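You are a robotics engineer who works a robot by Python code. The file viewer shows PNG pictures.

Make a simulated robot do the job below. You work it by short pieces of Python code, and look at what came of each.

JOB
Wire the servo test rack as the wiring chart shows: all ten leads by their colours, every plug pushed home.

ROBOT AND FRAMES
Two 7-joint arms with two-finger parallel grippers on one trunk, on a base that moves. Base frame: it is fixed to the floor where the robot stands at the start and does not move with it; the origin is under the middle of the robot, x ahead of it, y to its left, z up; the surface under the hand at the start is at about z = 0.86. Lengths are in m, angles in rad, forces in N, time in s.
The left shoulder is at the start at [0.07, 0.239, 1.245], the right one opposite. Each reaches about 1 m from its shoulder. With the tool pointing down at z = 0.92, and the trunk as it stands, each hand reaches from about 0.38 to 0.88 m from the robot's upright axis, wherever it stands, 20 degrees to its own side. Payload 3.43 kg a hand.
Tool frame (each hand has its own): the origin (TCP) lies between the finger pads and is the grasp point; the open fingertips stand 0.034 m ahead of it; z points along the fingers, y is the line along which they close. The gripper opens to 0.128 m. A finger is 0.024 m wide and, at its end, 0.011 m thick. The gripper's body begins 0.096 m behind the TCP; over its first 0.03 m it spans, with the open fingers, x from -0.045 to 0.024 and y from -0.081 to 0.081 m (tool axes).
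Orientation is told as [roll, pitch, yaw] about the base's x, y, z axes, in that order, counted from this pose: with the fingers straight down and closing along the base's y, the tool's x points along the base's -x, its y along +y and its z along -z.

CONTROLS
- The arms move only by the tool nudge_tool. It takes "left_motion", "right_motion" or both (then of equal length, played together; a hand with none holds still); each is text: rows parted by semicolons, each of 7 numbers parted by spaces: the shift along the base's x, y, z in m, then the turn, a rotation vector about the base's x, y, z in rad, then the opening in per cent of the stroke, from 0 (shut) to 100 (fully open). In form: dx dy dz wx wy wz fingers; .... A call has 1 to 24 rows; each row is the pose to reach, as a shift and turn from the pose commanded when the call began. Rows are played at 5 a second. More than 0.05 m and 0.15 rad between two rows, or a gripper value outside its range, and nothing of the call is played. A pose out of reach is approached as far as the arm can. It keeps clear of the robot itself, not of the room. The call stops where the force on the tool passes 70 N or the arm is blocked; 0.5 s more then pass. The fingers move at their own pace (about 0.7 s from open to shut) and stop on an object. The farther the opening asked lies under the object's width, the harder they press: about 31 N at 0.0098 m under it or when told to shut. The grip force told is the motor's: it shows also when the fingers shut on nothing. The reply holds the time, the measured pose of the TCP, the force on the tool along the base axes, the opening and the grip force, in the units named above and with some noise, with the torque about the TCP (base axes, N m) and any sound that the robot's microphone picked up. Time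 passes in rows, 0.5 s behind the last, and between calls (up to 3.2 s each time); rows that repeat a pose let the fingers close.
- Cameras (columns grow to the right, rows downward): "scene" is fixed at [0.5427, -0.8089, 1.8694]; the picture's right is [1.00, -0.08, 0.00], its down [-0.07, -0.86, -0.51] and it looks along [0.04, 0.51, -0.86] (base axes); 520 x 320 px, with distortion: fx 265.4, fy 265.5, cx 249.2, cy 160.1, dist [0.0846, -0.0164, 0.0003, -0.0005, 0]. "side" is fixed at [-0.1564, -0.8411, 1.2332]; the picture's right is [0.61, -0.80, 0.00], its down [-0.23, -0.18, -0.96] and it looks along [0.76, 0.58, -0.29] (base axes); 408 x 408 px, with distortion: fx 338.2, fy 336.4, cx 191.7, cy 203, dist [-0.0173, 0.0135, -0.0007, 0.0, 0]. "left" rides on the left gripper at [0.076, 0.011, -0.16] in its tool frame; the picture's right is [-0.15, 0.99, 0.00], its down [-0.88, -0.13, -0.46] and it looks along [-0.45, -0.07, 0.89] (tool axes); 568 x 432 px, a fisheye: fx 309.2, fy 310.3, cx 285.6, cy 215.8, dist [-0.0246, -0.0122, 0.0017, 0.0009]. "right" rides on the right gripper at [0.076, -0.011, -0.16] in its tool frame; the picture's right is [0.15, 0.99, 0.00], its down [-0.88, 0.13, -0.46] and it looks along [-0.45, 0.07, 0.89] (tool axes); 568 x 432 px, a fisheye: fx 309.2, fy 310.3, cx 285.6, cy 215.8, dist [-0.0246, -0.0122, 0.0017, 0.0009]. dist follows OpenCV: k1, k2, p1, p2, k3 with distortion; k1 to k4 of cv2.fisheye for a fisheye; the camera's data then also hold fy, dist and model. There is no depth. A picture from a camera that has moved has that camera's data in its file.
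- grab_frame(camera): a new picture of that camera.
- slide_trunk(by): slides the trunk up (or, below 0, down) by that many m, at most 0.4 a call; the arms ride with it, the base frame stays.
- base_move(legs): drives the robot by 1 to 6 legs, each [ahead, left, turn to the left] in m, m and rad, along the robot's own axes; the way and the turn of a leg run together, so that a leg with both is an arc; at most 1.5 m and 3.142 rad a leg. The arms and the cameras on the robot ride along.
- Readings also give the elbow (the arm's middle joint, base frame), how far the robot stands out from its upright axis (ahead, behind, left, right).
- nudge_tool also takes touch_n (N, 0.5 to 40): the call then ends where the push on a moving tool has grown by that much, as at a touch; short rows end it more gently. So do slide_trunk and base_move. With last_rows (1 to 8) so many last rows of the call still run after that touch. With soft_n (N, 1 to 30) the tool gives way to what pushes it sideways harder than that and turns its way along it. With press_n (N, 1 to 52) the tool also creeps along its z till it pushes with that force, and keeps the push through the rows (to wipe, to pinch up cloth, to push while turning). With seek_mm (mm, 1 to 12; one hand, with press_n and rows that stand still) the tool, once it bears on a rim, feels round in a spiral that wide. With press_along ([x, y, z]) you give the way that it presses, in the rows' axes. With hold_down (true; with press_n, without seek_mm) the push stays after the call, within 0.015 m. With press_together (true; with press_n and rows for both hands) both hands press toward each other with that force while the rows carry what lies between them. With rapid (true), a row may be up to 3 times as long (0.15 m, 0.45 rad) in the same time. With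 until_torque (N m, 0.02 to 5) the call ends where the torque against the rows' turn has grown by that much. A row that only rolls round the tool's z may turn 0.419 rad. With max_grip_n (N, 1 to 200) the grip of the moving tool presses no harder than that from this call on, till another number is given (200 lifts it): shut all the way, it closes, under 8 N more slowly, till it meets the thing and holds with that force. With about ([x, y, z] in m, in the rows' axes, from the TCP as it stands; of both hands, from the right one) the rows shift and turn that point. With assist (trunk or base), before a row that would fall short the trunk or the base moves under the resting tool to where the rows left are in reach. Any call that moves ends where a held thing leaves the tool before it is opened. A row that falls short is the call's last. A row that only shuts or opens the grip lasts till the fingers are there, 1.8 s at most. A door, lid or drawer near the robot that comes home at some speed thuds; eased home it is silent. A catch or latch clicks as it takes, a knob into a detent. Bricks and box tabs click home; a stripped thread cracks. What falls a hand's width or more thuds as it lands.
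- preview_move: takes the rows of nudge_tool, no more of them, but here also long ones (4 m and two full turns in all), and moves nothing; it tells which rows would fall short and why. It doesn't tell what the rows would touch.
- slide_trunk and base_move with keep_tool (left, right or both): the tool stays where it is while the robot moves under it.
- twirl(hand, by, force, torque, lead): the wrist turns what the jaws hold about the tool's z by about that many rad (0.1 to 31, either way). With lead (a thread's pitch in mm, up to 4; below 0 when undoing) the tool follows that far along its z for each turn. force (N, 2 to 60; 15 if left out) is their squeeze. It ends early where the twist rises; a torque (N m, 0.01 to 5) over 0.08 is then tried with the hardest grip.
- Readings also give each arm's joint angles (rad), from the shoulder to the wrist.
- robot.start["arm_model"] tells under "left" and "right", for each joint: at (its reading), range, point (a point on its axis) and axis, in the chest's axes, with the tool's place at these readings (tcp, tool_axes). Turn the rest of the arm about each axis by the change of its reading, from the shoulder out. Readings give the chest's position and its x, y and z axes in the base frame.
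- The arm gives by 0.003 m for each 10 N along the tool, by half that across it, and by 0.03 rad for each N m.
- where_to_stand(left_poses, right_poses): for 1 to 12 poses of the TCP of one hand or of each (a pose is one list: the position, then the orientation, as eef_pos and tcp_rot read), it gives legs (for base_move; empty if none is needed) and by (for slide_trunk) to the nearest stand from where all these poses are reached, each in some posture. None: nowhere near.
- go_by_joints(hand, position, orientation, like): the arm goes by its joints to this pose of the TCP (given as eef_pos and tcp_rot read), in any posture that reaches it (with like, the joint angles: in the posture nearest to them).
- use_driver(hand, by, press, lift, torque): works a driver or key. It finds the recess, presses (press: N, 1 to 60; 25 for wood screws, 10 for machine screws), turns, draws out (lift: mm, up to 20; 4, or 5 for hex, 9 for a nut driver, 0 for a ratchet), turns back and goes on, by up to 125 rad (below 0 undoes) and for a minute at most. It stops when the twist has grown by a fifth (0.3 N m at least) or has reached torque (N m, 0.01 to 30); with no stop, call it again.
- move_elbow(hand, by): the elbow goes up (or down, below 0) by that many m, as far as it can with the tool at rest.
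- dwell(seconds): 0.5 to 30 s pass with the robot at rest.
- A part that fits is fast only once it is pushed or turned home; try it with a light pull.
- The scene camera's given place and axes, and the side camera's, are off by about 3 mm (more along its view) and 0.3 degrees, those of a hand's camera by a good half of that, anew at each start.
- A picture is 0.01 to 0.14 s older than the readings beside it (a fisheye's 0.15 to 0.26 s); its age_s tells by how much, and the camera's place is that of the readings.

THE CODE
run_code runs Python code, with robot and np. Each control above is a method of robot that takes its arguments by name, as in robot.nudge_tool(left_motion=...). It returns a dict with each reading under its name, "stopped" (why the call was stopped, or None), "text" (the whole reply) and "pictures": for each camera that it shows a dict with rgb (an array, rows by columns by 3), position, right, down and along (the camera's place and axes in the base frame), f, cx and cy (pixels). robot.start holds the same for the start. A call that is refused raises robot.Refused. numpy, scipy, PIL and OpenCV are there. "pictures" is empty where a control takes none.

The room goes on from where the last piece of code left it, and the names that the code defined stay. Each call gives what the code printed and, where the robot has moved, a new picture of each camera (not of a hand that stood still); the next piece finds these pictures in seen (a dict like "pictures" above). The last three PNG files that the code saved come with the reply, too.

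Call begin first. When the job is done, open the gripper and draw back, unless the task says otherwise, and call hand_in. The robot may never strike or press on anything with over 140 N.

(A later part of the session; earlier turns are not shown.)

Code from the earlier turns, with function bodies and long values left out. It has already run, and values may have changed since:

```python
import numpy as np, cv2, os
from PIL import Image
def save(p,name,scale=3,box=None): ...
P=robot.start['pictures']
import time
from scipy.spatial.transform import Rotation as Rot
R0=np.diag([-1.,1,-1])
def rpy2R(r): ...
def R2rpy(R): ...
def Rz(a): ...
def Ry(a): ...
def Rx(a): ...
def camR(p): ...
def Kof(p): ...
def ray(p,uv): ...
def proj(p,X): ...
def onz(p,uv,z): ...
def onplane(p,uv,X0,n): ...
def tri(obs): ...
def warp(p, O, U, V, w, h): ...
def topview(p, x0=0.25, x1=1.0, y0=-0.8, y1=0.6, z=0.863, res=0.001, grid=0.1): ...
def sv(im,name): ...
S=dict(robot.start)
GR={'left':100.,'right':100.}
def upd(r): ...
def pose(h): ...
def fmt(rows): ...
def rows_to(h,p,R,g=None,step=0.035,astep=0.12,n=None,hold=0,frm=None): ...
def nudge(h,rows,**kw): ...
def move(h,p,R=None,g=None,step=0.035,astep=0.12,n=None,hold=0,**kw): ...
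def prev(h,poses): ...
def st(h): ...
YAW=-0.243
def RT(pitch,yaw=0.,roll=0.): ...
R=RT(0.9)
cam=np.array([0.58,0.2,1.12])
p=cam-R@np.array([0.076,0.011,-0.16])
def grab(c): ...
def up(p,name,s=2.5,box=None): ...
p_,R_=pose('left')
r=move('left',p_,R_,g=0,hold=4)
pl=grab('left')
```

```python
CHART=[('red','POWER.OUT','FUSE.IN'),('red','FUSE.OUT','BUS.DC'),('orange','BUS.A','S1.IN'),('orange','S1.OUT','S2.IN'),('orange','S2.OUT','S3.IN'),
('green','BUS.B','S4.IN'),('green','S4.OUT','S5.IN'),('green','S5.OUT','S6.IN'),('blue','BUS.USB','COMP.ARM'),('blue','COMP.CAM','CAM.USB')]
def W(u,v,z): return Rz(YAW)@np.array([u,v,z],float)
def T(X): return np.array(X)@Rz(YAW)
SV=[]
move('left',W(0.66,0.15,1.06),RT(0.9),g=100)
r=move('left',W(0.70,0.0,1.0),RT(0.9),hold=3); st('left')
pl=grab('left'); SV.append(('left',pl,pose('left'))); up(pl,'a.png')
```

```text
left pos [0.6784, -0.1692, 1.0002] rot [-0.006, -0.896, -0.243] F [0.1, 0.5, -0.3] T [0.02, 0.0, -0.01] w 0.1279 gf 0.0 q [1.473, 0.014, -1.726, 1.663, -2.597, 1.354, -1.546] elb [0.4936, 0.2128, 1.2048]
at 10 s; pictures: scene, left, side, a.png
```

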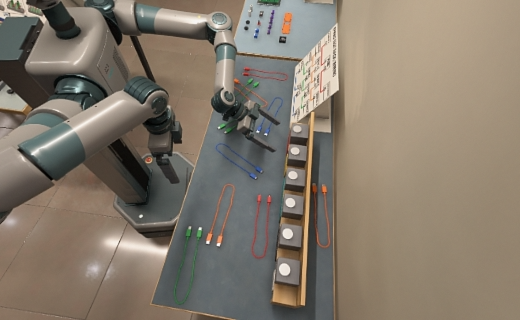

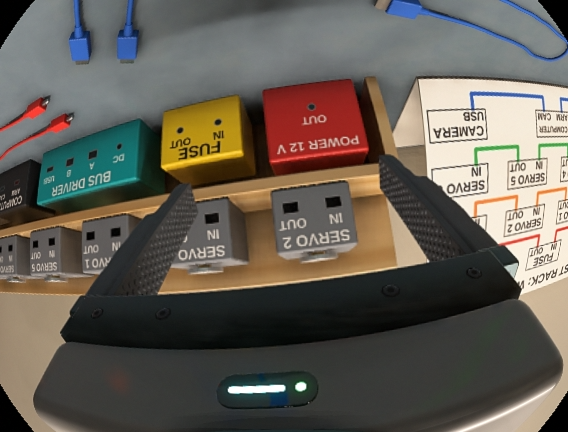

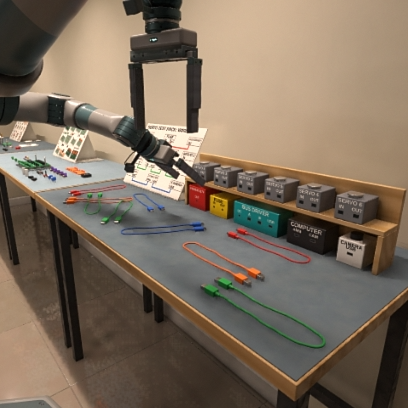

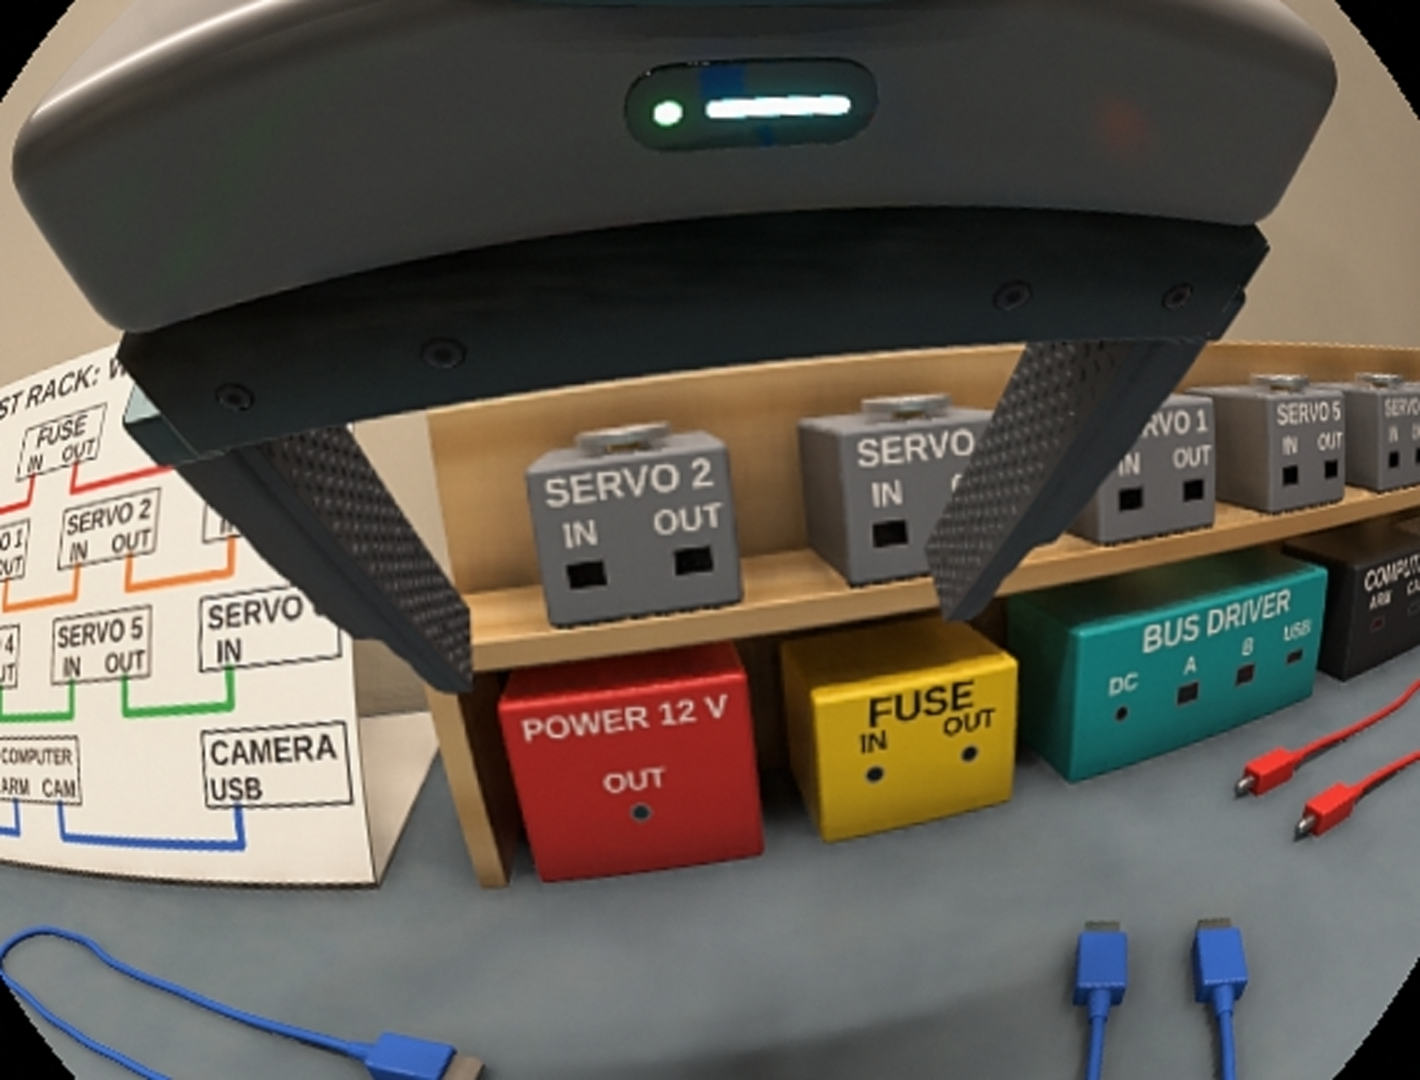

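```python
t0=time.time()
ps=[grab('left') for i in range(8)]
print(time.time()-t0)
print(np.array([np.r_[p['position'],p['along'],p['right']] for p in ps]).round(5))
A=np.array([p['rgb'] for p in ps]).astype(float); print(A.std(0).mean())
L=[]
for i in range(8):
    r=upd(robot.dwell(seconds=0.5)); L.append(r['left_eef_pos']+r['left_tcp_rot']+r['left_joint angles'] if isinstance(r['left_eef_pos'],list) else np.r_[r['left_eef_pos'],r['left_tcp_rot'],r['left_joint angles']])
print(np.array(L)); print(np.array(L).std(0)); print(r['t'])
m=A.mean(0).astype(np.uint8)
sv(np.hstack([cv2.resize(x[70:270,150:370][::-1,::-1],None,fx=4,fy=4,interpolation=cv2.INTER_CUBIC) for x in (ps[0]['rgb'],m)]),'a.png')
print(proj(P['right'],[[-0.156,-0.84,0],[-0.156,-0.84,0.5]]))
```

```text
12.99002742767334
[[ 0.5146 -0.1148  1.0404  0.9298 -0.3069 -0.2031  0.333   0.9365  0.1097]
 [ 0.5146 -0.1148  1.0404  0.9298 -0.3069 -0.2031  0.333   0.9365  0.1097]
 [ 0.5146 -0.1148  1.0404  0.9298 -0.3069 -0.2031  0.333   0.9365  0.1097]
 [ 0.5146 -0.1148  1.0404  0.9298 -0.3069 -0.2031  0.333   0.9365  0.1097]
 [ 0.5146 -0.1148  1.0404  0.9298 -0.3069 -0.2031  0.333   0.9365  0.1097]
 [ 0.5146 -0.1148  1.0404  0.9298 -0.3069 -0.2031  0.333   0.9365  0.1097]
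 [ 0.5146 -0.1148  1.0404  0.9298 -0.3069 -0.2031  0.333   0.9365  0.1097]
 [ 0.5146 -0.1148  1.0404  0.9298 -0.3069 -0.2031  0.333   0.9365  0.1097]]
4.036107047102722
[[ 0.6785 -0.1697  1.0001 -0.006  -0.896  -0.243   1.473   0.014  -1.726   1.663  -2.597   1.354  -1.546 ]
 [ 0.6786 -0.1696  1.0001 -0.006  -0.896  -0.243   1.473   0.014  -1.726   1.663  -2.597   1.354  -1.546 ]
 [ 0.6786 -0.1695  1.0002 -0.006  -0.896  -0.243   1.473   0.014  -1.726   1.663  -2.597   1.354  -1.546 ]
 [ 0.6786 -0.1695  1.0002 -0.006  -0.896  -0.243   1.473   0.014  -1.726   1.663  -2.597   1.354  -1.546 ]
 [ 0.6786 -0.1695  1.0001 -0.006  -0.896  -0.243   1.473   0.014  -1.726   1.663  -2.597   1.354  -1.546 ]
 [ 0.6786 -0.1695  1.0001 -0.006  -0.896  -0.243   1.473   0.014  -1.726   1.663  -2.597   1.354  -1.546 ]
 [ 0.6786 -0.1695  1.0001 -0.006  -0.896  -0.243   1.473   0.014  -1.726   1.663  -2.597   1.354  -1.546 ]
 [ 0.6786 -0.1695  1.0001 -0.006  -0.896  -0.243   1.473   0.014  -1.726   1.663  -2.597   1.354  -1.546 ]]
[0.     0.0001 0.     0.     0.     0.     0.     0.     0.     0.     0.     0.     0.    ]
13.7
[[198.9256 -27.4048]
 [158.1745 -66.2389]]
at 14 s; pictures: scene, side, a.png
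```

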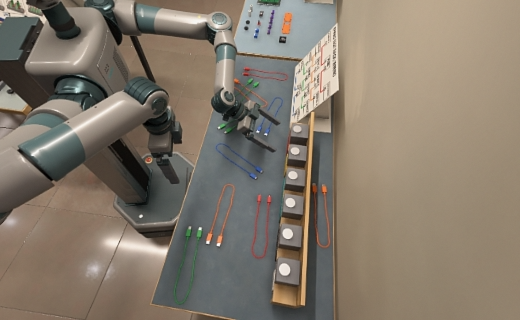

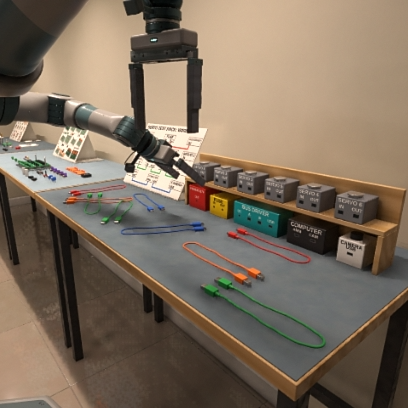

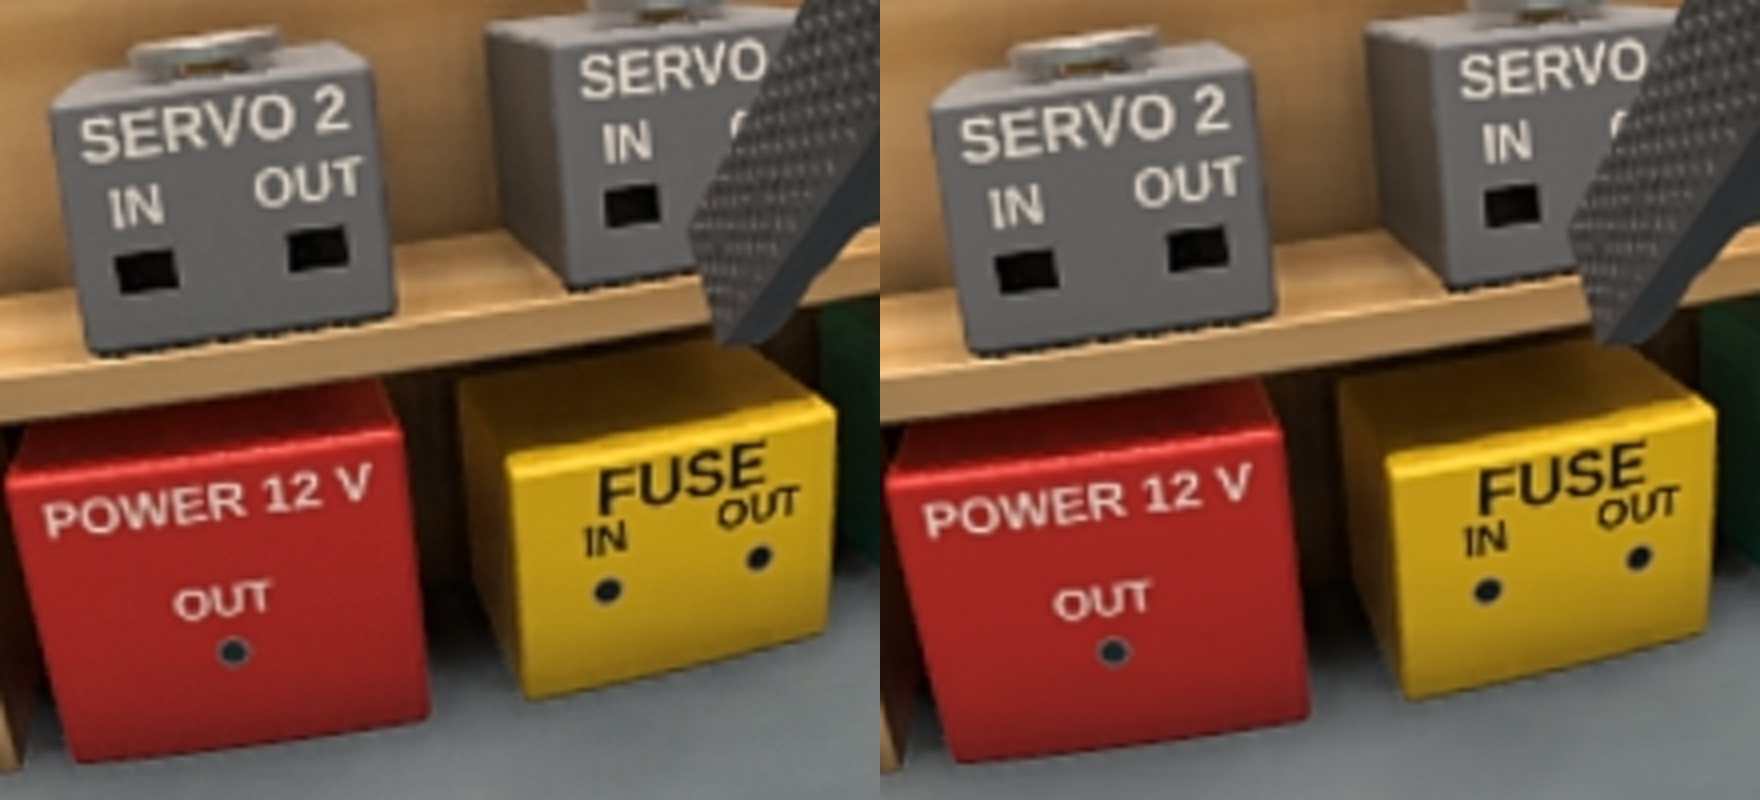

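```python
def look(h,p,R,g=None,keep=True):
    r=move(h,p,R,g=g,hold=3)
    q=grab(h); q['tcp']=pose(h); q['hand']=h
    if keep: VW.append(q)
    return q
VW=[]
q=ps[0]; q['tcp']=pose('left'); q['hand']='left'; VW.append(q)
poses=[(W(0.71,-0.10,0.99),RT(0.9)),(W(0.71,-0.07,0.95),RT(0.5,0.35)),(W(0.71,0.03,0.95),RT(0.5,-0.45)),(W(0.72,-0.02,1.05),RT(0.45,0.0)),(W(0.72,0.05,1.02),RT(0.8,-0.5))]
print(prev('left',poses))
for p,R in poses:
    look('left',p,R); st('left')
def mont(ims,cols,s=1.0):
    ims=[cv2.resize(x,None,fx=s,fy=s,interpolation=cv2.INTER_CUBIC) for x in ims]
    h=max(x.shape[0] for x in ims); w=max(x.shape[1] for x in ims)
    rows=int(np.ceil(len(ims)/cols)); M=np.zeros((rows*h,cols*w,3),np.uint8)
    for i,x in enumerate(ims): M[(i//cols)*h:(i//cols)*h+x.shape[0],(i%cols)*w:(i%cols)*w+x.shape[1]]=x
    return M
sv(mont([q['rgb'][:320][::-1,::-1] for q in VW],2,1.4),'a.png')
```

```text
every row is in reach
left pos [0.6667, -0.2658, 0.988] rot [-0.004, -0.904, -0.247] F [-0.2, -0.4, 0.1] T [-0.06, 0.01, 0.02] w 0.1279 gf 0.0 q [1.449, -0.216, -1.738, 1.417, -2.594, 1.34, -1.546] elb [0.4766, 0.1154, 1.1908]
left pos [0.6719, -0.2402, 0.9519] rot [0.007, -0.5, 0.109] F [0.0, 0.2, 0.3] T [0.01, 0.02, 0.0] w 0.1279 gf 0.1 q [1.4, -0.319, -1.58, 1.059, -2.239, 1.499, -1.618] elb [0.4631, 0.0754, 1.1818]
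left pos [0.6948, -0.1418, 0.95] rot [-0.006, -0.506, -0.692] F [0.1, 0.5, 0.2] T [-0.04, 0.01, -0.03] w 0.1279 gf 0.1 q [1.408, 0.11, -1.578, 1.44, -2.054, 1.122, -2.421] elb [0.4942, 0.255, 1.1807]
left pos [0.6951, -0.1923, 1.0486] rot [0.006, -0.447, -0.246] F [-0.3, -0.3, 0.2] T [-0.01, -0.02, 0.01] w 0.1279 gf 0.1 q [1.56, -0.117, -1.508, 1.251, -2.011, 1.438, -2.002] elb [0.4932, 0.1565, 1.247]
left pos [0.7116, -0.1257, 1.0213] rot [0.0, -0.799, -0.741] F [0.0, -0.7, -0.1] T [0.0, -0.01, 0.0] w 0.1279 gf 0.0 q [1.442, 0.257, -1.541, 1.646, -2.25, 0.965, -2.321] elb [0.4896, 0.3178, 1.1925]
at 23 s; pictures: scene, left, side, a.png
```

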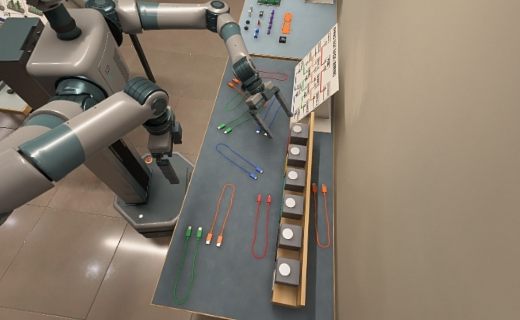

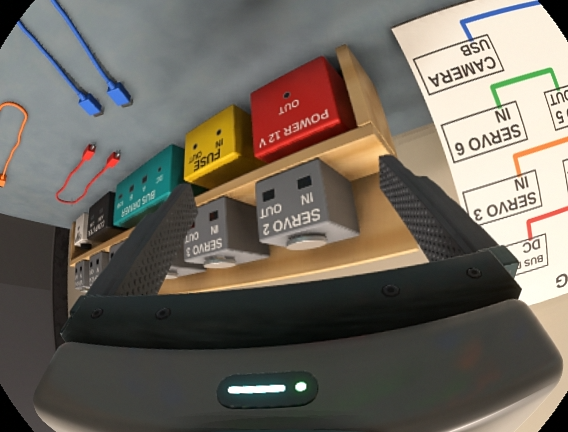

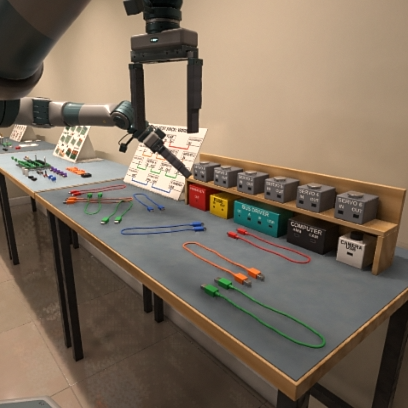

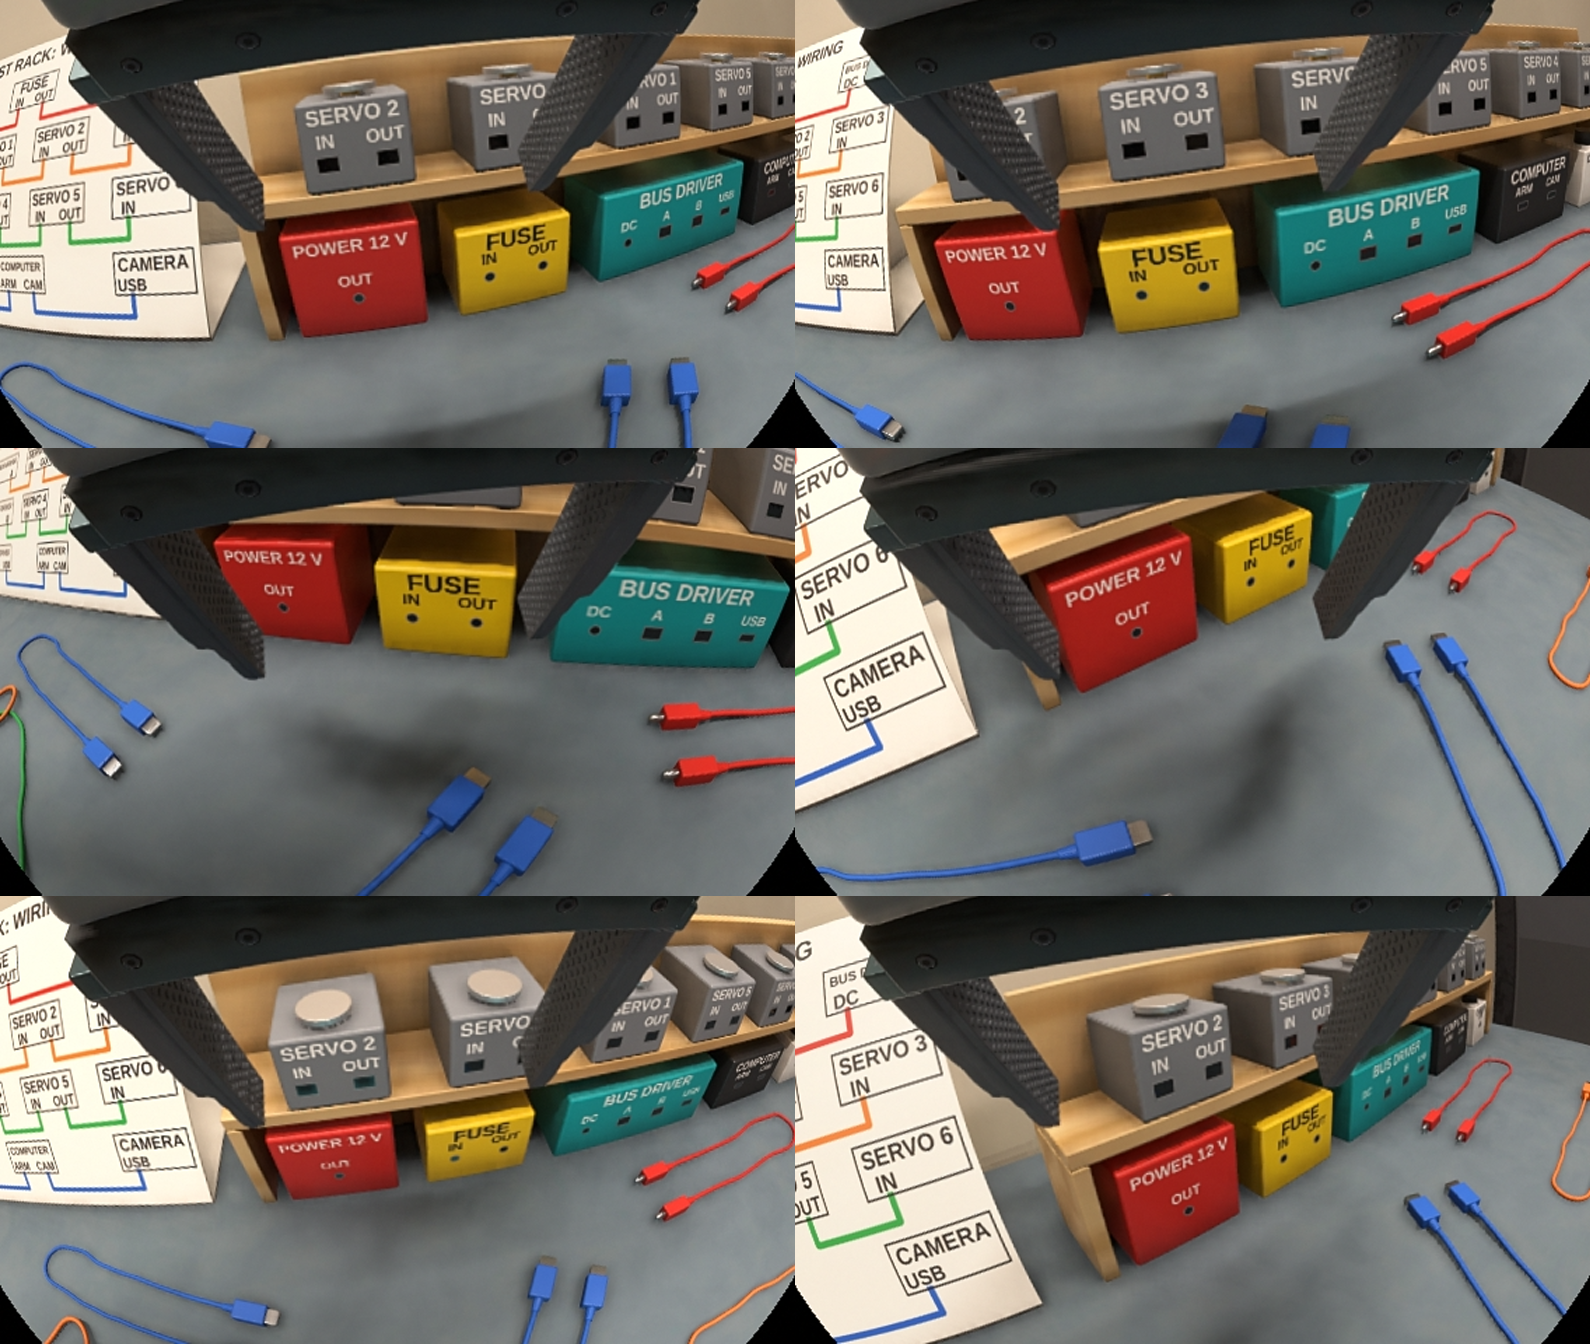

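```python
move('left',W(0.62,0.15,1.12),RT(0.4))
look('left',W(0.58,0.38,1.03),RT(0.0),keep=False); st('left')
poses=[(W(0.6,-0.3,1.15),RT(0.4)),(W(0.71,-0.07,1.0),RT(0.85)),(W(0.71,-0.1,0.95),RT(0.5,0.4)),(W(0.71,-0.2,0.99),RT(0.9)),(W(0.71,-0.25,0.95),RT(0.5,-0.1)),(W(0.71,-0.33,1.0),RT(0.85,0.1)),(W(0.71,-0.42,0.95),RT(0.55,0.3)),(W(0.71,-0.48,0.99),RT(0.9)),(W(0.71,-0.47,0.96),RT(0.5,-0.35)),(W(0.72,-0.4,1.06),RT(0.5,0))]
print(prev('right',poses))
```

```text
left pos [0.6528, 0.2291, 1.0295] rot [0.002, 0.006, -0.241] F [0.7, -0.1, -0.1] T [-0.03, 0.05, 0.0] w 0.1279 gf 0.0 q [1.559, 0.674, -1.491, 1.611, -1.578, 1.646, -2.447] elb [0.423, 0.4827, 1.2433]
right hand would fall short: row 2 (row 2: joint 1, 2 at its end (1 is at the shoulder); short by 0.009 m and 0.017 rad; another posture of the arm reaches the last pose; with assist the robot looks for a place from which the rows are in reach)
at 27 s; pictures: scene, left, side
```

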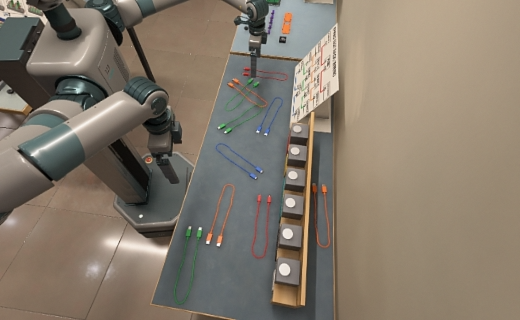

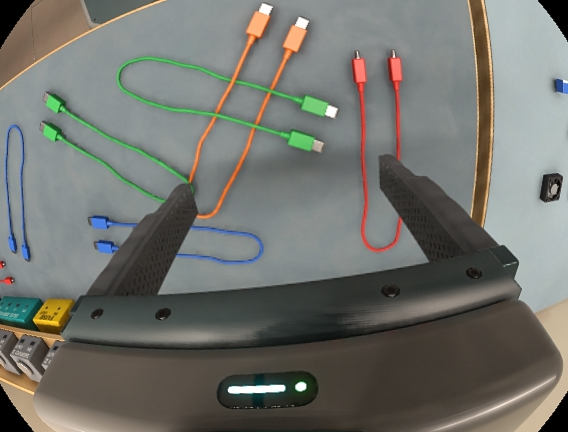

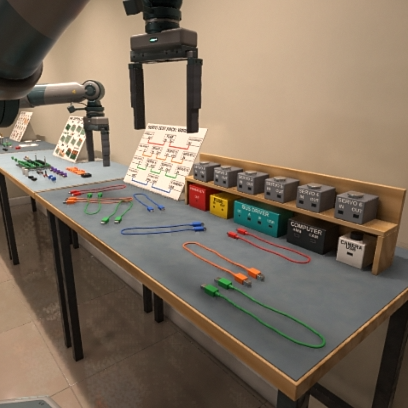

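```python
AM=robot.start['arm_model']
from scipy.optimize import least_squares
def fk(h,q,allp=False,chest=None):
    m=AM[h]; R=np.eye(3); t=np.zeros(3); pts=[]
    for i in range(7):
        a=np.array(m['axis'][i]); a=a/np.linalg.norm(a); c=np.array(m['point'][i])
        pts.append(R@c+t)
        Ri=Rot.from_rotvec(a*(q[i]-m['at'][i])).as_matrix()
        t=R@(c-Ri@c)+t; R=R@Ri
    p=R@np.array(m['tcp'])+t; Rt=R@np.array(m['tool_axes']).T
    if chest is None: C=np.array(S['chest axes']).T; c0=np.array(S['chest position'])
    else: c0,C=chest
    if allp: return C@p+c0,C@Rt,np.array(pts)@C.T+c0
    return C@p+c0,C@Rt
for h in('left','right'):
    p,R,pts=fk(h,S[h+'_joint angles'],True); print(p,pose(h)[0],R2rpy(R),pts[3],S[h+'_elbow'])
def ik(h,p,R,q0,wq=0.002,chest=None,marg=0.05):
    rg=np.array(AM[h]['range']); q0=np.clip(q0,rg[:,0]+marg+1e-3,rg[:,1]-marg-1e-3)
    def f(q):
        a,B=fk(h,q,chest=chest)
        return np.r_[a-p,0.3*Rot.from_matrix(B@R.T).as_rotvec(),wq*(q-q0)]
    s=least_squares(f,q0,bounds=(rg[:,0]+marg,rg[:,1]-marg))
    return s.x,np.linalg.norm(s.fun[:6])
rng=np.random.default_rng(0)
rg=np.array(AM['right']['range'])
for i in range(25):
    q,e=ik('right',W(0.6,-0.3,1.1),RT(0.4),rng.uniform(rg[:,0],rg[:,1]),wq=0.0005)
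    if e<0.002: print(q.round(2),fk('right',q,True)[2][3].round(2))
```

```text
[0.6492 0.2314 1.0312] [0.6528 0.2291 1.0295] [ 0.0013  0.001  -0.2417] [0.4241 0.482  1.2426] [0.423, 0.4827, 1.2433]
[ 0.3511 -0.3806  1.2082] [ 0.3557 -0.3824  1.206 ] [ 0.0016 -0.0013  0.0003] [ 0.1032 -0.6111  1.4565] [0.1009, -0.6125, 1.4549]
[ 2.57 -0.04  2.52  2.24 -1.59 -0.44 -1.67] [ 0.32 -0.24  1.59]
[ 2.38 -0.24  2.28  2.24 -1.52 -0.77 -1.66] [ 0.37 -0.16  1.54]
[-0.8   1.82  0.91  2.24 -1.74  1.36 -2.  ] [ 0.18 -0.65  1.32]
[ 1.19  1.32 -0.89  2.24 -1.82  1.69 -2.06] [ 0.2  -0.65  1.21]
[ 2.08  1.35 -1.92  2.24 -1.76  1.45 -2.01] [ 0.18 -0.65  1.3 ]
[-0.31  2.52 -0.12  2.24 -1.55  0.46 -1.91] [ 0.2  -0.49  1.56]
[-0.29  2.4  -0.04  2.24  1.55 -0.6   1.23] [ 0.19 -0.53  1.54]
[ 2.57 -0.04  2.52  2.24  1.55  0.44  1.47] [ 0.32 -0.24  1.59]
[ 0.8   1.13 -0.35  2.24  1.23 -1.96  1.  ] [ 0.23 -0.62  1.13]
[ 2.22 -0.35  2.08  2.24  1.67  1.    1.51] [ 0.41 -0.12  1.48]
[ 0.8   1.13 -0.35  2.24  1.23 -1.96  1.  ] [ 0.23 -0.62  1.13]
[ 0.8   1.13 -0.35  2.24  1.23 -1.96  1.  ] [ 0.23 -0.62  1.13]
[-1.1   1.78  1.27  2.24  1.38 -1.46  1.13] [ 0.18 -0.65  1.29]
at 27 s; pictures: none, as the robot has not moved
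```

```python
p,R=W(0.66,-0.3,1.17),RT(0.4)
q,e=ik('right',p,R,np.array([1.55,1.0,-1.5,2.0,-1.8,1.5,-2.0])); print(q,e,fk('right',q,True)[2][3])
r=upd(robot.go_by_joints(hand='right',position=list(p),orientation=list(R2rpy(R)),like=list(q))); print(r['stopped']); st('right')
poses=[(W(0.71,-0.07,1.0),RT(0.85)),(W(0.71,-0.1,0.95),RT(0.5,0.4)),(W(0.71,-0.2,0.99),RT(0.9)),(W(0.71,-0.25,0.95),RT(0.5,-0.1)),(W(0.71,-0.33,1.0),RT(0.85,0.1)),(W(0.71,-0.42,0.95),RT(0.55,0.3)),(W(0.71,-0.48,0.99),RT(0.9)),(W(0.71,-0.47,0.96),RT(0.5,-0.35)),(W(0.72,-0.4,1.06),RT(0.5,0))]
print(prev('right',poses))
```

```text
[ 1.7459  1.2434 -1.374   2.003  -1.7038  1.657  -2.1685] 5.766913047207166e-06 [ 0.2333 -0.6341  1.2807]
None
right pos [0.5688, -0.4492, 1.1689] rot [0.002, -0.397, -0.243] F [1.0, -0.3, 0.0] T [0.01, 0.0, -0.01] w 0.1279 gf 0.1 q [1.412, 1.227, -1.012, 2.039, -1.78, 1.745, -2.171] elb [0.2403, -0.6334, 1.2583]
every row is in reach
at 33 s; pictures: scene, right, side
```

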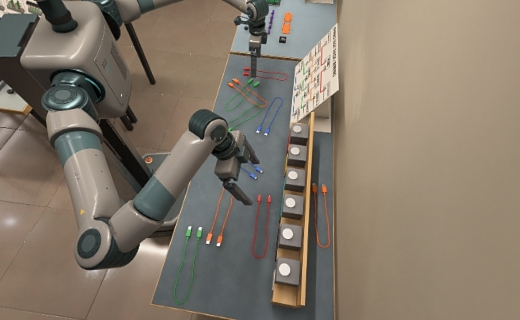

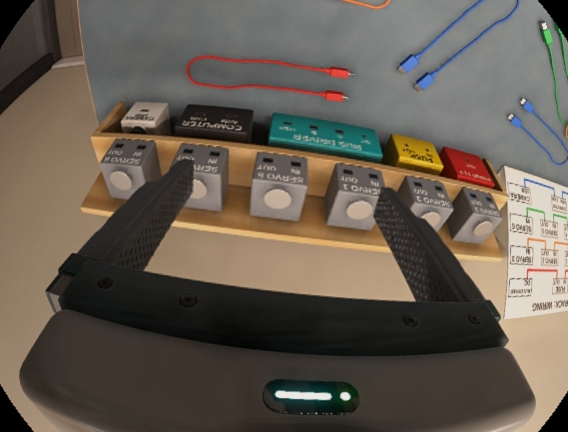

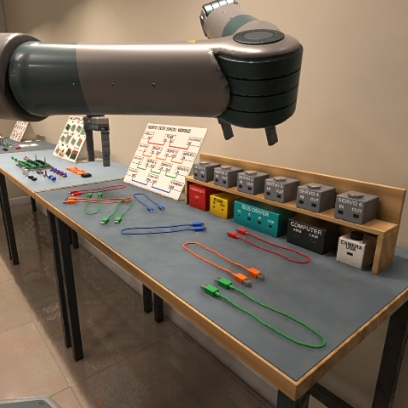

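```python
q=grab('right'); q['tcp']=pose('right'); q['hand']='right'; VW.append(q)
poses=[(W(0.70,-0.07,1.0),RT(0.85)),(W(0.69,-0.1,0.955),RT(0.5,0.4)),(W(0.71,-0.2,0.99),RT(0.9)),(W(0.705,-0.25,0.95),RT(0.5,-0.1)),(W(0.71,-0.33,1.0),RT(0.85,0.1)),(W(0.695,-0.42,0.95),RT(0.55,0.3)),(W(0.71,-0.48,0.99),RT(0.9)),(W(0.69,-0.47,0.96),RT(0.5,-0.35)),(W(0.72,-0.4,1.06),RT(0.5,0))]
for p,R in poses:
    look('right',p,R); st('right')
sv(mont([q['rgb'][:320][::-1,::-1] for q in VW[7:13]],2,1.4),'a.png')
sv(mont([q['rgb'][:320][::-1,::-1] for q in VW[13:]],2,1.4),'b.png')
```

```text
right pos [0.6623, -0.2372, 1.0008] rot [0.0, -0.855, -0.244] F [-0.2, -0.2, 0.0] T [-0.02, -0.01, 0.02] w 0.1279 gf 0.0 q [1.112, 0.759, -1.309, 2.145, -2.744, 1.648, -1.663] elb [0.3723, -0.512, 1.1288]
right pos [0.6458, -0.2633, 0.9554] rot [0.002, -0.498, 0.156] F [0.5, 0.6, 0.1] T [-0.01, 0.0, 0.03] w 0.1279 gf 0.1 q [1.157, 0.913, -1.309, 2.009, -2.227, 1.304, -2.194] elb [0.336, -0.5598, 1.162]
right pos [0.6399, -0.3658, 0.9903] rot [-0.001, -0.897, -0.239] F [-0.7, 0.0, -0.2] T [-0.04, 0.02, 0.03] w 0.1279 gf 0.1 q [1.004, 1.079, -1.258, 2.192, -2.78, 1.365, -1.726] elb [0.2681, -0.6019, 1.1514]
right pos [0.6247, -0.4118, 0.9496] rot [0.0, -0.501, -0.346] F [-0.4, -0.5, 0.5] T [0.01, 0.02, 0.02] w 0.1279 gf 0.1 q [1.066, 1.098, -1.229, 1.995, -2.297, 1.388, -1.888] elb [0.2693, -0.6046, 1.1675]
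right pos [0.6092, -0.4913, 1.0] rot [-0.006, -0.852, -0.142] F [0.6, -0.3, -0.4] T [0.01, 0.01, -0.01] w 0.1279 gf 0.0 q [0.949, 1.403, -1.208, 2.119, -2.576, 0.939, -1.958] elb [0.1572, -0.6567, 1.2163]
right pos [0.5755, -0.5736, 0.9493] rot [0.007, -0.553, 0.058] F [0.1, -0.2, 1.1] T [0.0, 0.01, 0.01] w 0.1279 gf 0.0 q [0.974, 1.491, -1.248, 1.836, -1.897, 0.794, -2.742] elb [0.1317, -0.664, 1.2417]
right pos [0.5723, -0.6384, 0.9914] rot [-0.006, -0.896, -0.247] F [0.2, -0.3, 0.0] T [0.0, 0.0, -0.01] w 0.1279 gf 0.3 q [0.892, 1.611, -1.285, 1.939, -2.609, 0.599, -1.918] elb [0.0886, -0.6667, 1.2678]
right pos [0.5565, -0.621, 0.9599] rot [0.005, -0.501, -0.592] F [-0.7, -0.5, -0.2] T [0.06, 0.0, 0.0] w 0.1279 gf 0.1 q [0.976, 1.456, -1.187, 1.874, -2.159, 1.143, -1.991] elb [0.1425, -0.6604, 1.2306]
right pos [0.6038, -0.5608, 1.0599] rot [-0.002, -0.498, -0.239] F [0.3, 0.1, 0.7] T [0.01, 0.01, -0.03] w 0.1279 gf 0.0 q [1.14, 1.381, -1.063, 1.873, -1.953, 1.295, -2.407] elb [0.1735, -0.653, 1.2362]
at 50 s; pictures: scene, right, side, a.png, b.png
```

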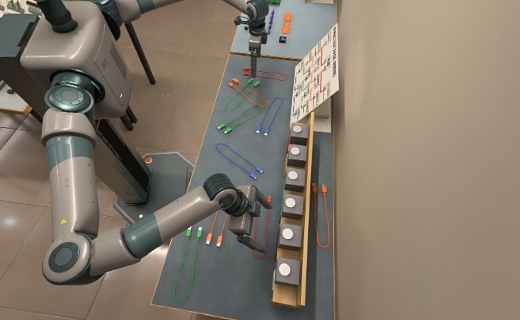

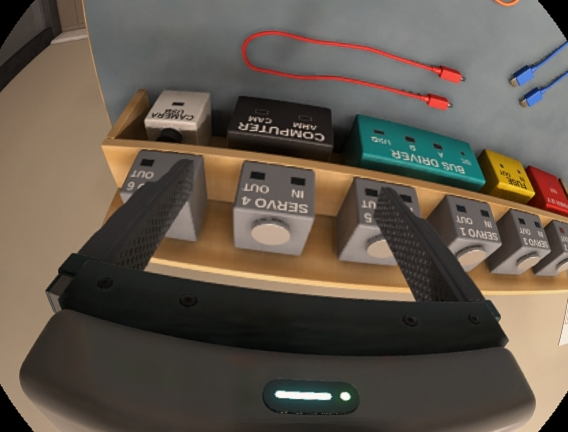

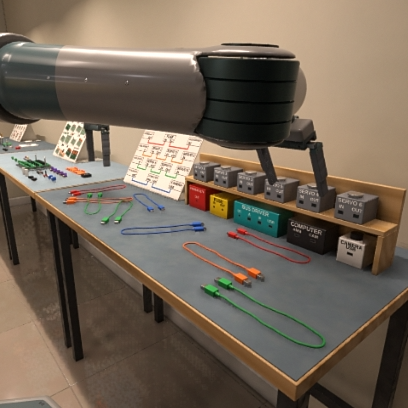

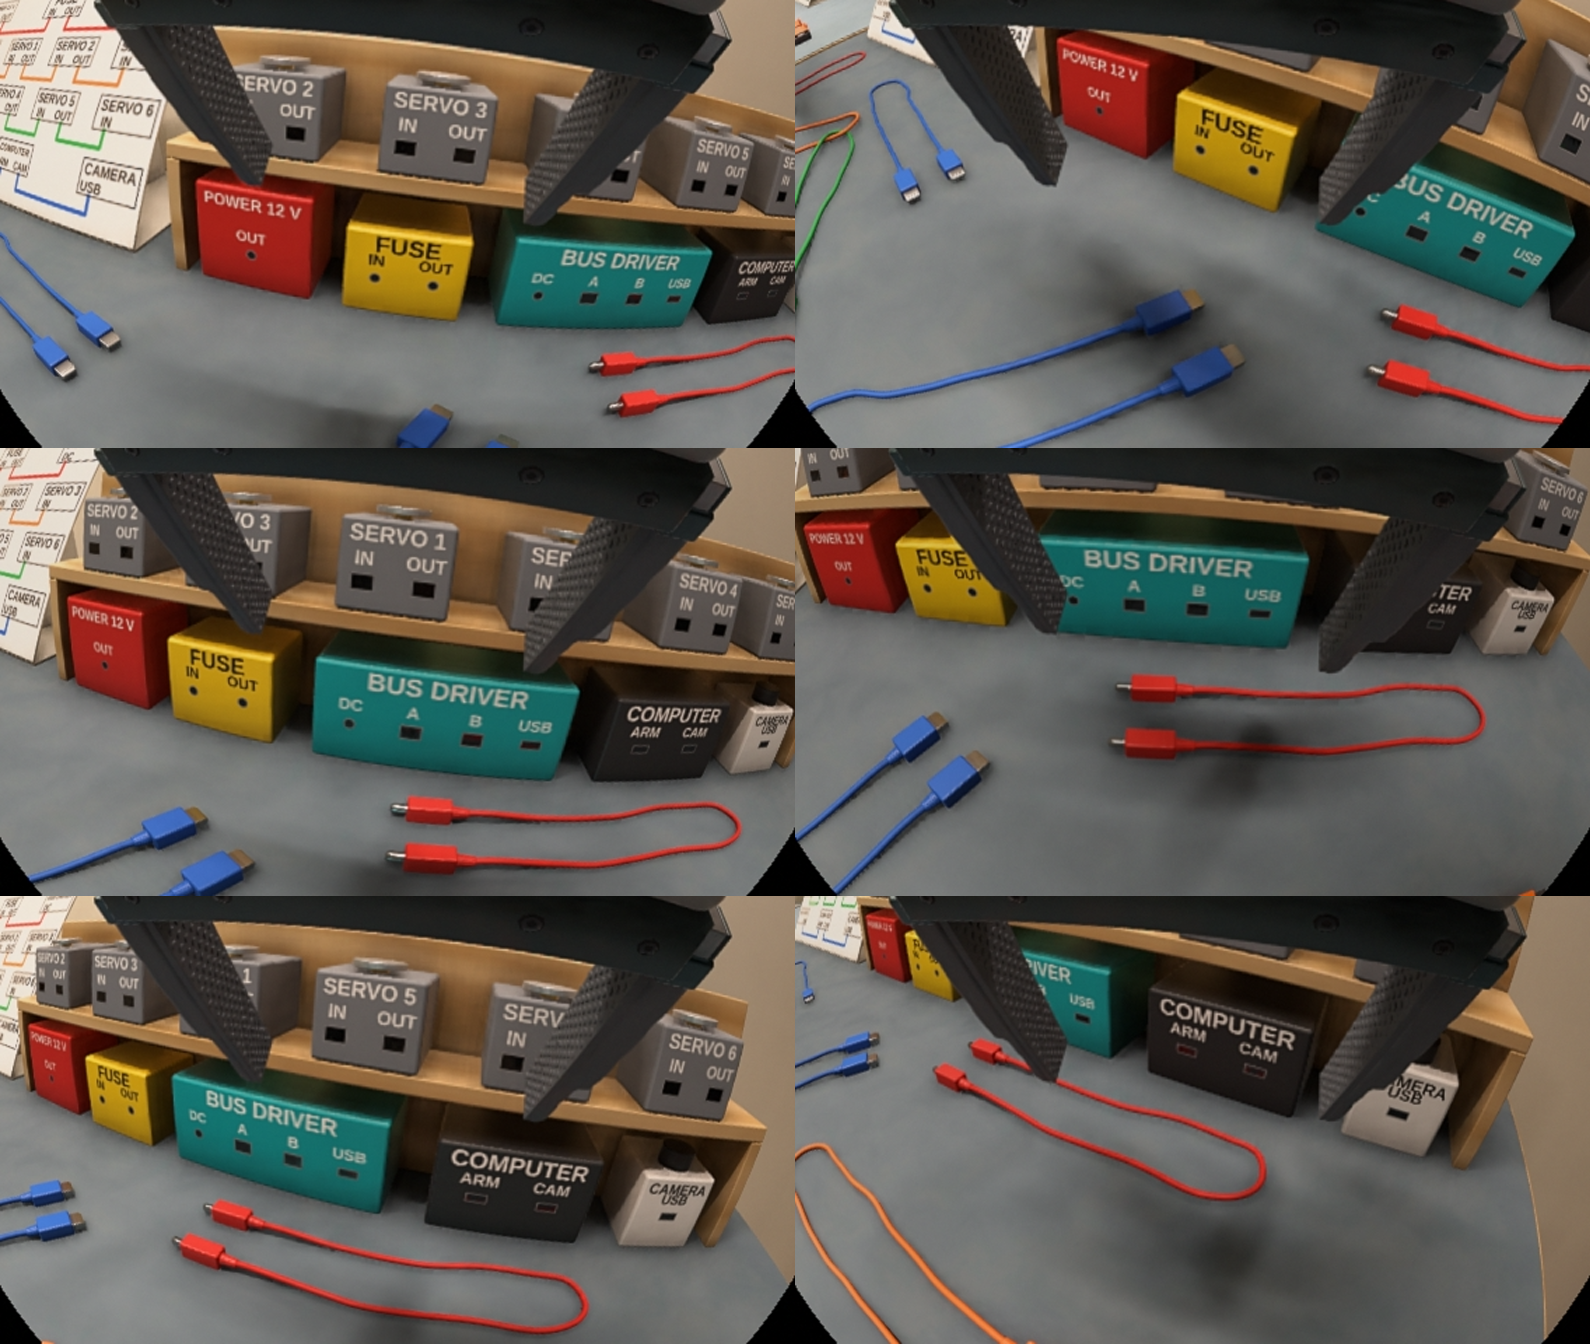

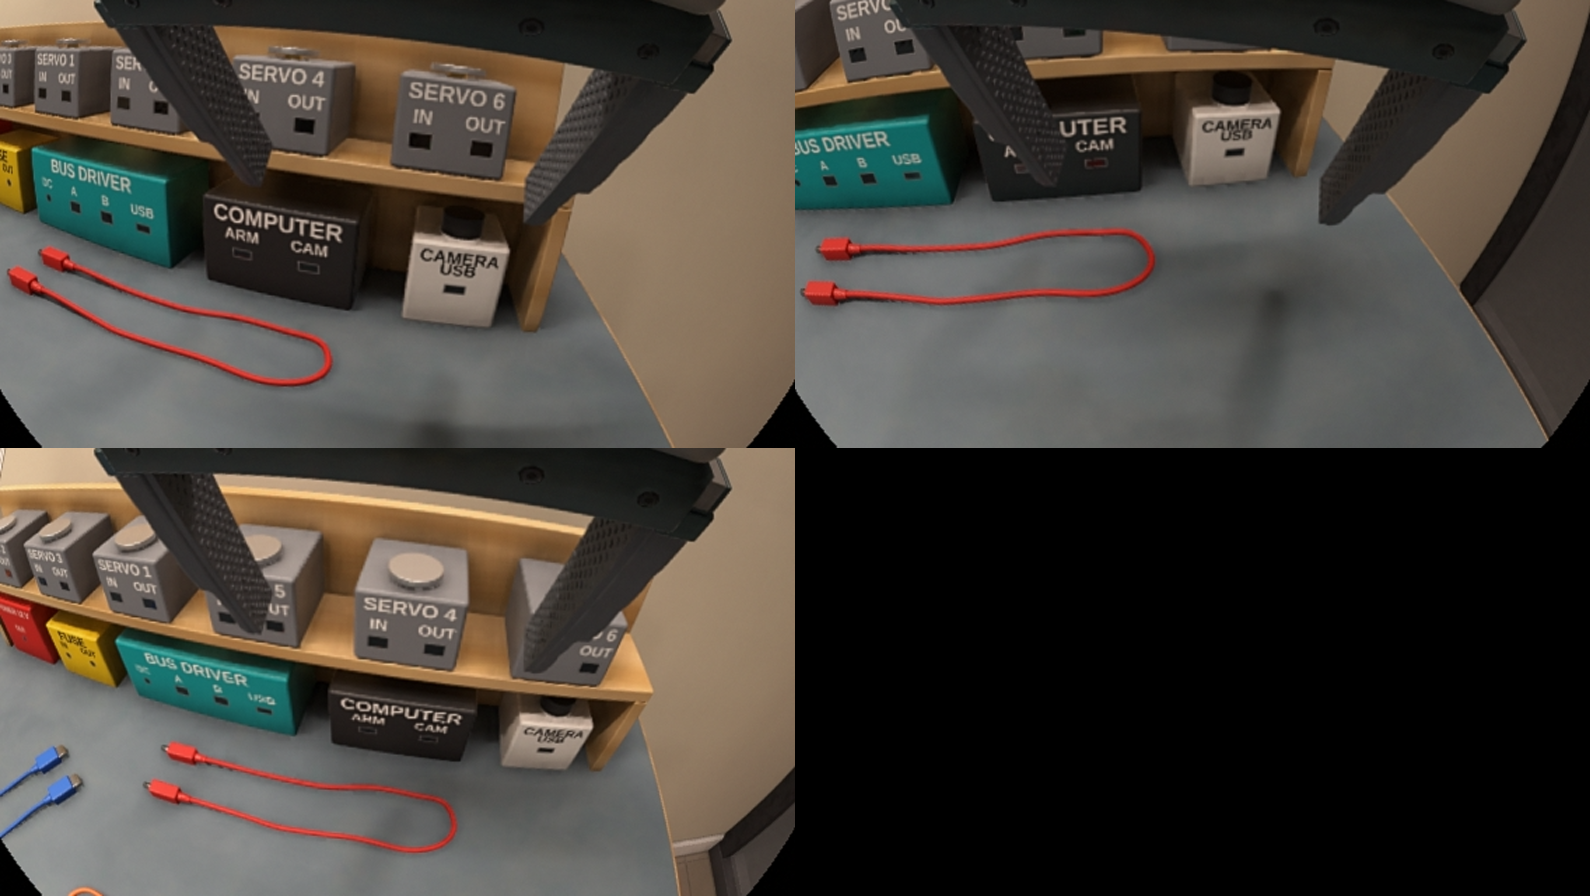

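```python
def m2r(X,Y):
    X%=795;Y%=448
    return (567-((X+.5)/1.4-.5),319-((Y+.5)/1.4-.5))
picks={
'POWER.OUT':[(0,358,298),(2,283,607),(3,1135,632),(7,251,255)],
'FUSE.IN':[(0,489,276),(2,412,618),(3,1250,581),(7,374,278)],
'FUSE.OUT':[(0,542,265),(2,476,623),(3,1291,563),(7,433,286)],
'BUS.DC':[(0,628,243),(2,595,630),(7,538,295),(9,348,723),(10,1073,600)],
'BUS.A':[(2,652,633),(7,588,298),(9,410,732),(10,1134,605),(11,242,1146)],
'BUS.B':[(2,703,636),(7,634,299),(9,471,740),(10,1197,609),(11,293,1160)],
'BUS.USB':[(2,747,638),(9,530,745),(10,1259,614),(11,347,1174),(13,143,229)],
'COMP.ARM':[(9,639,749),(11,476,1197),(12,1186,1051),(13,242,254)],
'COMP.CAM':[(9,689,748),(11,546,1207),(12,1254,1071),(13,308,268),(14,1096,163)],
'CAM.USB':[(9,764,744),(11,667,1216),(12,1398,1113),(13,454,289),(14,1234,152)],
'S2.IN':[(0,328,164),(4,306,1088),(5,1164,1088),(9,94,548)],
'S2.OUT':[(0,388,157),(4,364,1081),(5,1214,1070),(9,126,552),(7,295,133)],
'S3.IN':[(0,498,142),(1,1134,149),(4,474,1066),(7,404,148),(11,101,996)],
'S3.OUT':[(1,1197,142),(7,464,155),(11,128,1000)],
'S1.IN':[(0,632,122),(1,1310,126),(9,361,582),(15,111,597)],
'S1.OUT':[(0,668,118),(9,423,590),(15,149,603),(13,66,96)],
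'S5.IN':[(1,1444,108),(7,698,186),(11,335,1034),(13,123,103)],
'S5.OUT':[(1,1479,104),(7,731,190),(11,394,1044),(15,272,626)],
'S4.IN':[(9,682,624),(11,513,1063),(15,377,641)],
'S4.OUT':[(9,719,630),(13,304,126),(15,434,649)],
'S6.IN':[(11,672,1087),(13,419,141),(9,776,637)],
'S6.OUT':[(11,713,1095),(13,480,149),(15,589,668)]}
SK={}
for k,L in picks.items():
    X,e=tri([(VW[i],m2r(x,y)) for i,x,y in L]); SK[k]=X
    print(k,T(X),(np.array(e)*1000).round(1))
```

```text
POWER.OUT [0.7791 0.0286 0.8889] [1.2 0.9 0.9 2.6]
FUSE.IN [ 0.7783 -0.0616  0.8897] [0.8 0.6 1.  2.2]
FUSE.OUT [ 0.778  -0.1017  0.8898] [1.  0.6 1.1 2.4]
BUS.DC [ 0.779  -0.177   0.8907] [2.3 1.1 1.5 2.3 1.7]
BUS.A [ 0.7806 -0.2171  0.8907] [1.7 0.7 2.1 1.4 1.2]
BUS.B [ 0.7805 -0.2572  0.8907] [1.8 1.1 2.4 0.9 1.4]
BUS.USB [ 0.7814 -0.2971  0.8898] [1.8 2.1 1.  0.8 0.8]
COMP.ARM [ 0.7843 -0.3826  0.8895] [0.3 0.8 0.4 0.3]
COMP.CAM [ 0.7829 -0.4307  0.8902] [0.2 0.5 0.5 0.4 0.7]
CAM.USB [ 0.7828 -0.5267  0.8907] [0.7 0.1 1.3 0.2 1. ]
S2.IN [0.779  0.033  0.9817] [1.  1.  1.9 2.8]
S2.OUT [ 0.7785 -0.0033  0.9823] [1.5 1.4 2.4 2.2 2.3]
S3.IN [ 0.7802 -0.0724  0.9818] [1.  1.7 2.9 2.  2.6]
S3.OUT [ 0.7827 -0.108   0.9823] [2.7 1.6 1.2]
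S1.IN [ 0.7779 -0.1753  0.9831] [0.5 1.8 1.1 1.5]
S1.OUT [ 0.7812 -0.213   0.9827] [2.2 1.9 0.5 1.1]
S5.IN [ 0.7808 -0.2826  0.9831] [2.  1.  0.9 0.3]
S5.OUT [ 0.7794 -0.3178  0.9834] [2.4 1.1 0.9 1. ]
S4.IN [ 0.7826 -0.3867  0.9833] [0.8 0.7 0.6]
S4.OUT [ 0.7827 -0.4226  0.983 ] [0.4 0.2 0.5]
S6.IN [ 0.782  -0.4915  0.984 ] [0.5 0.5 0.2]
S6.OUT [ 0.7811 -0.5268  0.9837] [0.8 0.2 0.8]
at 50 s; pictures: none, as the robot has not moved
```

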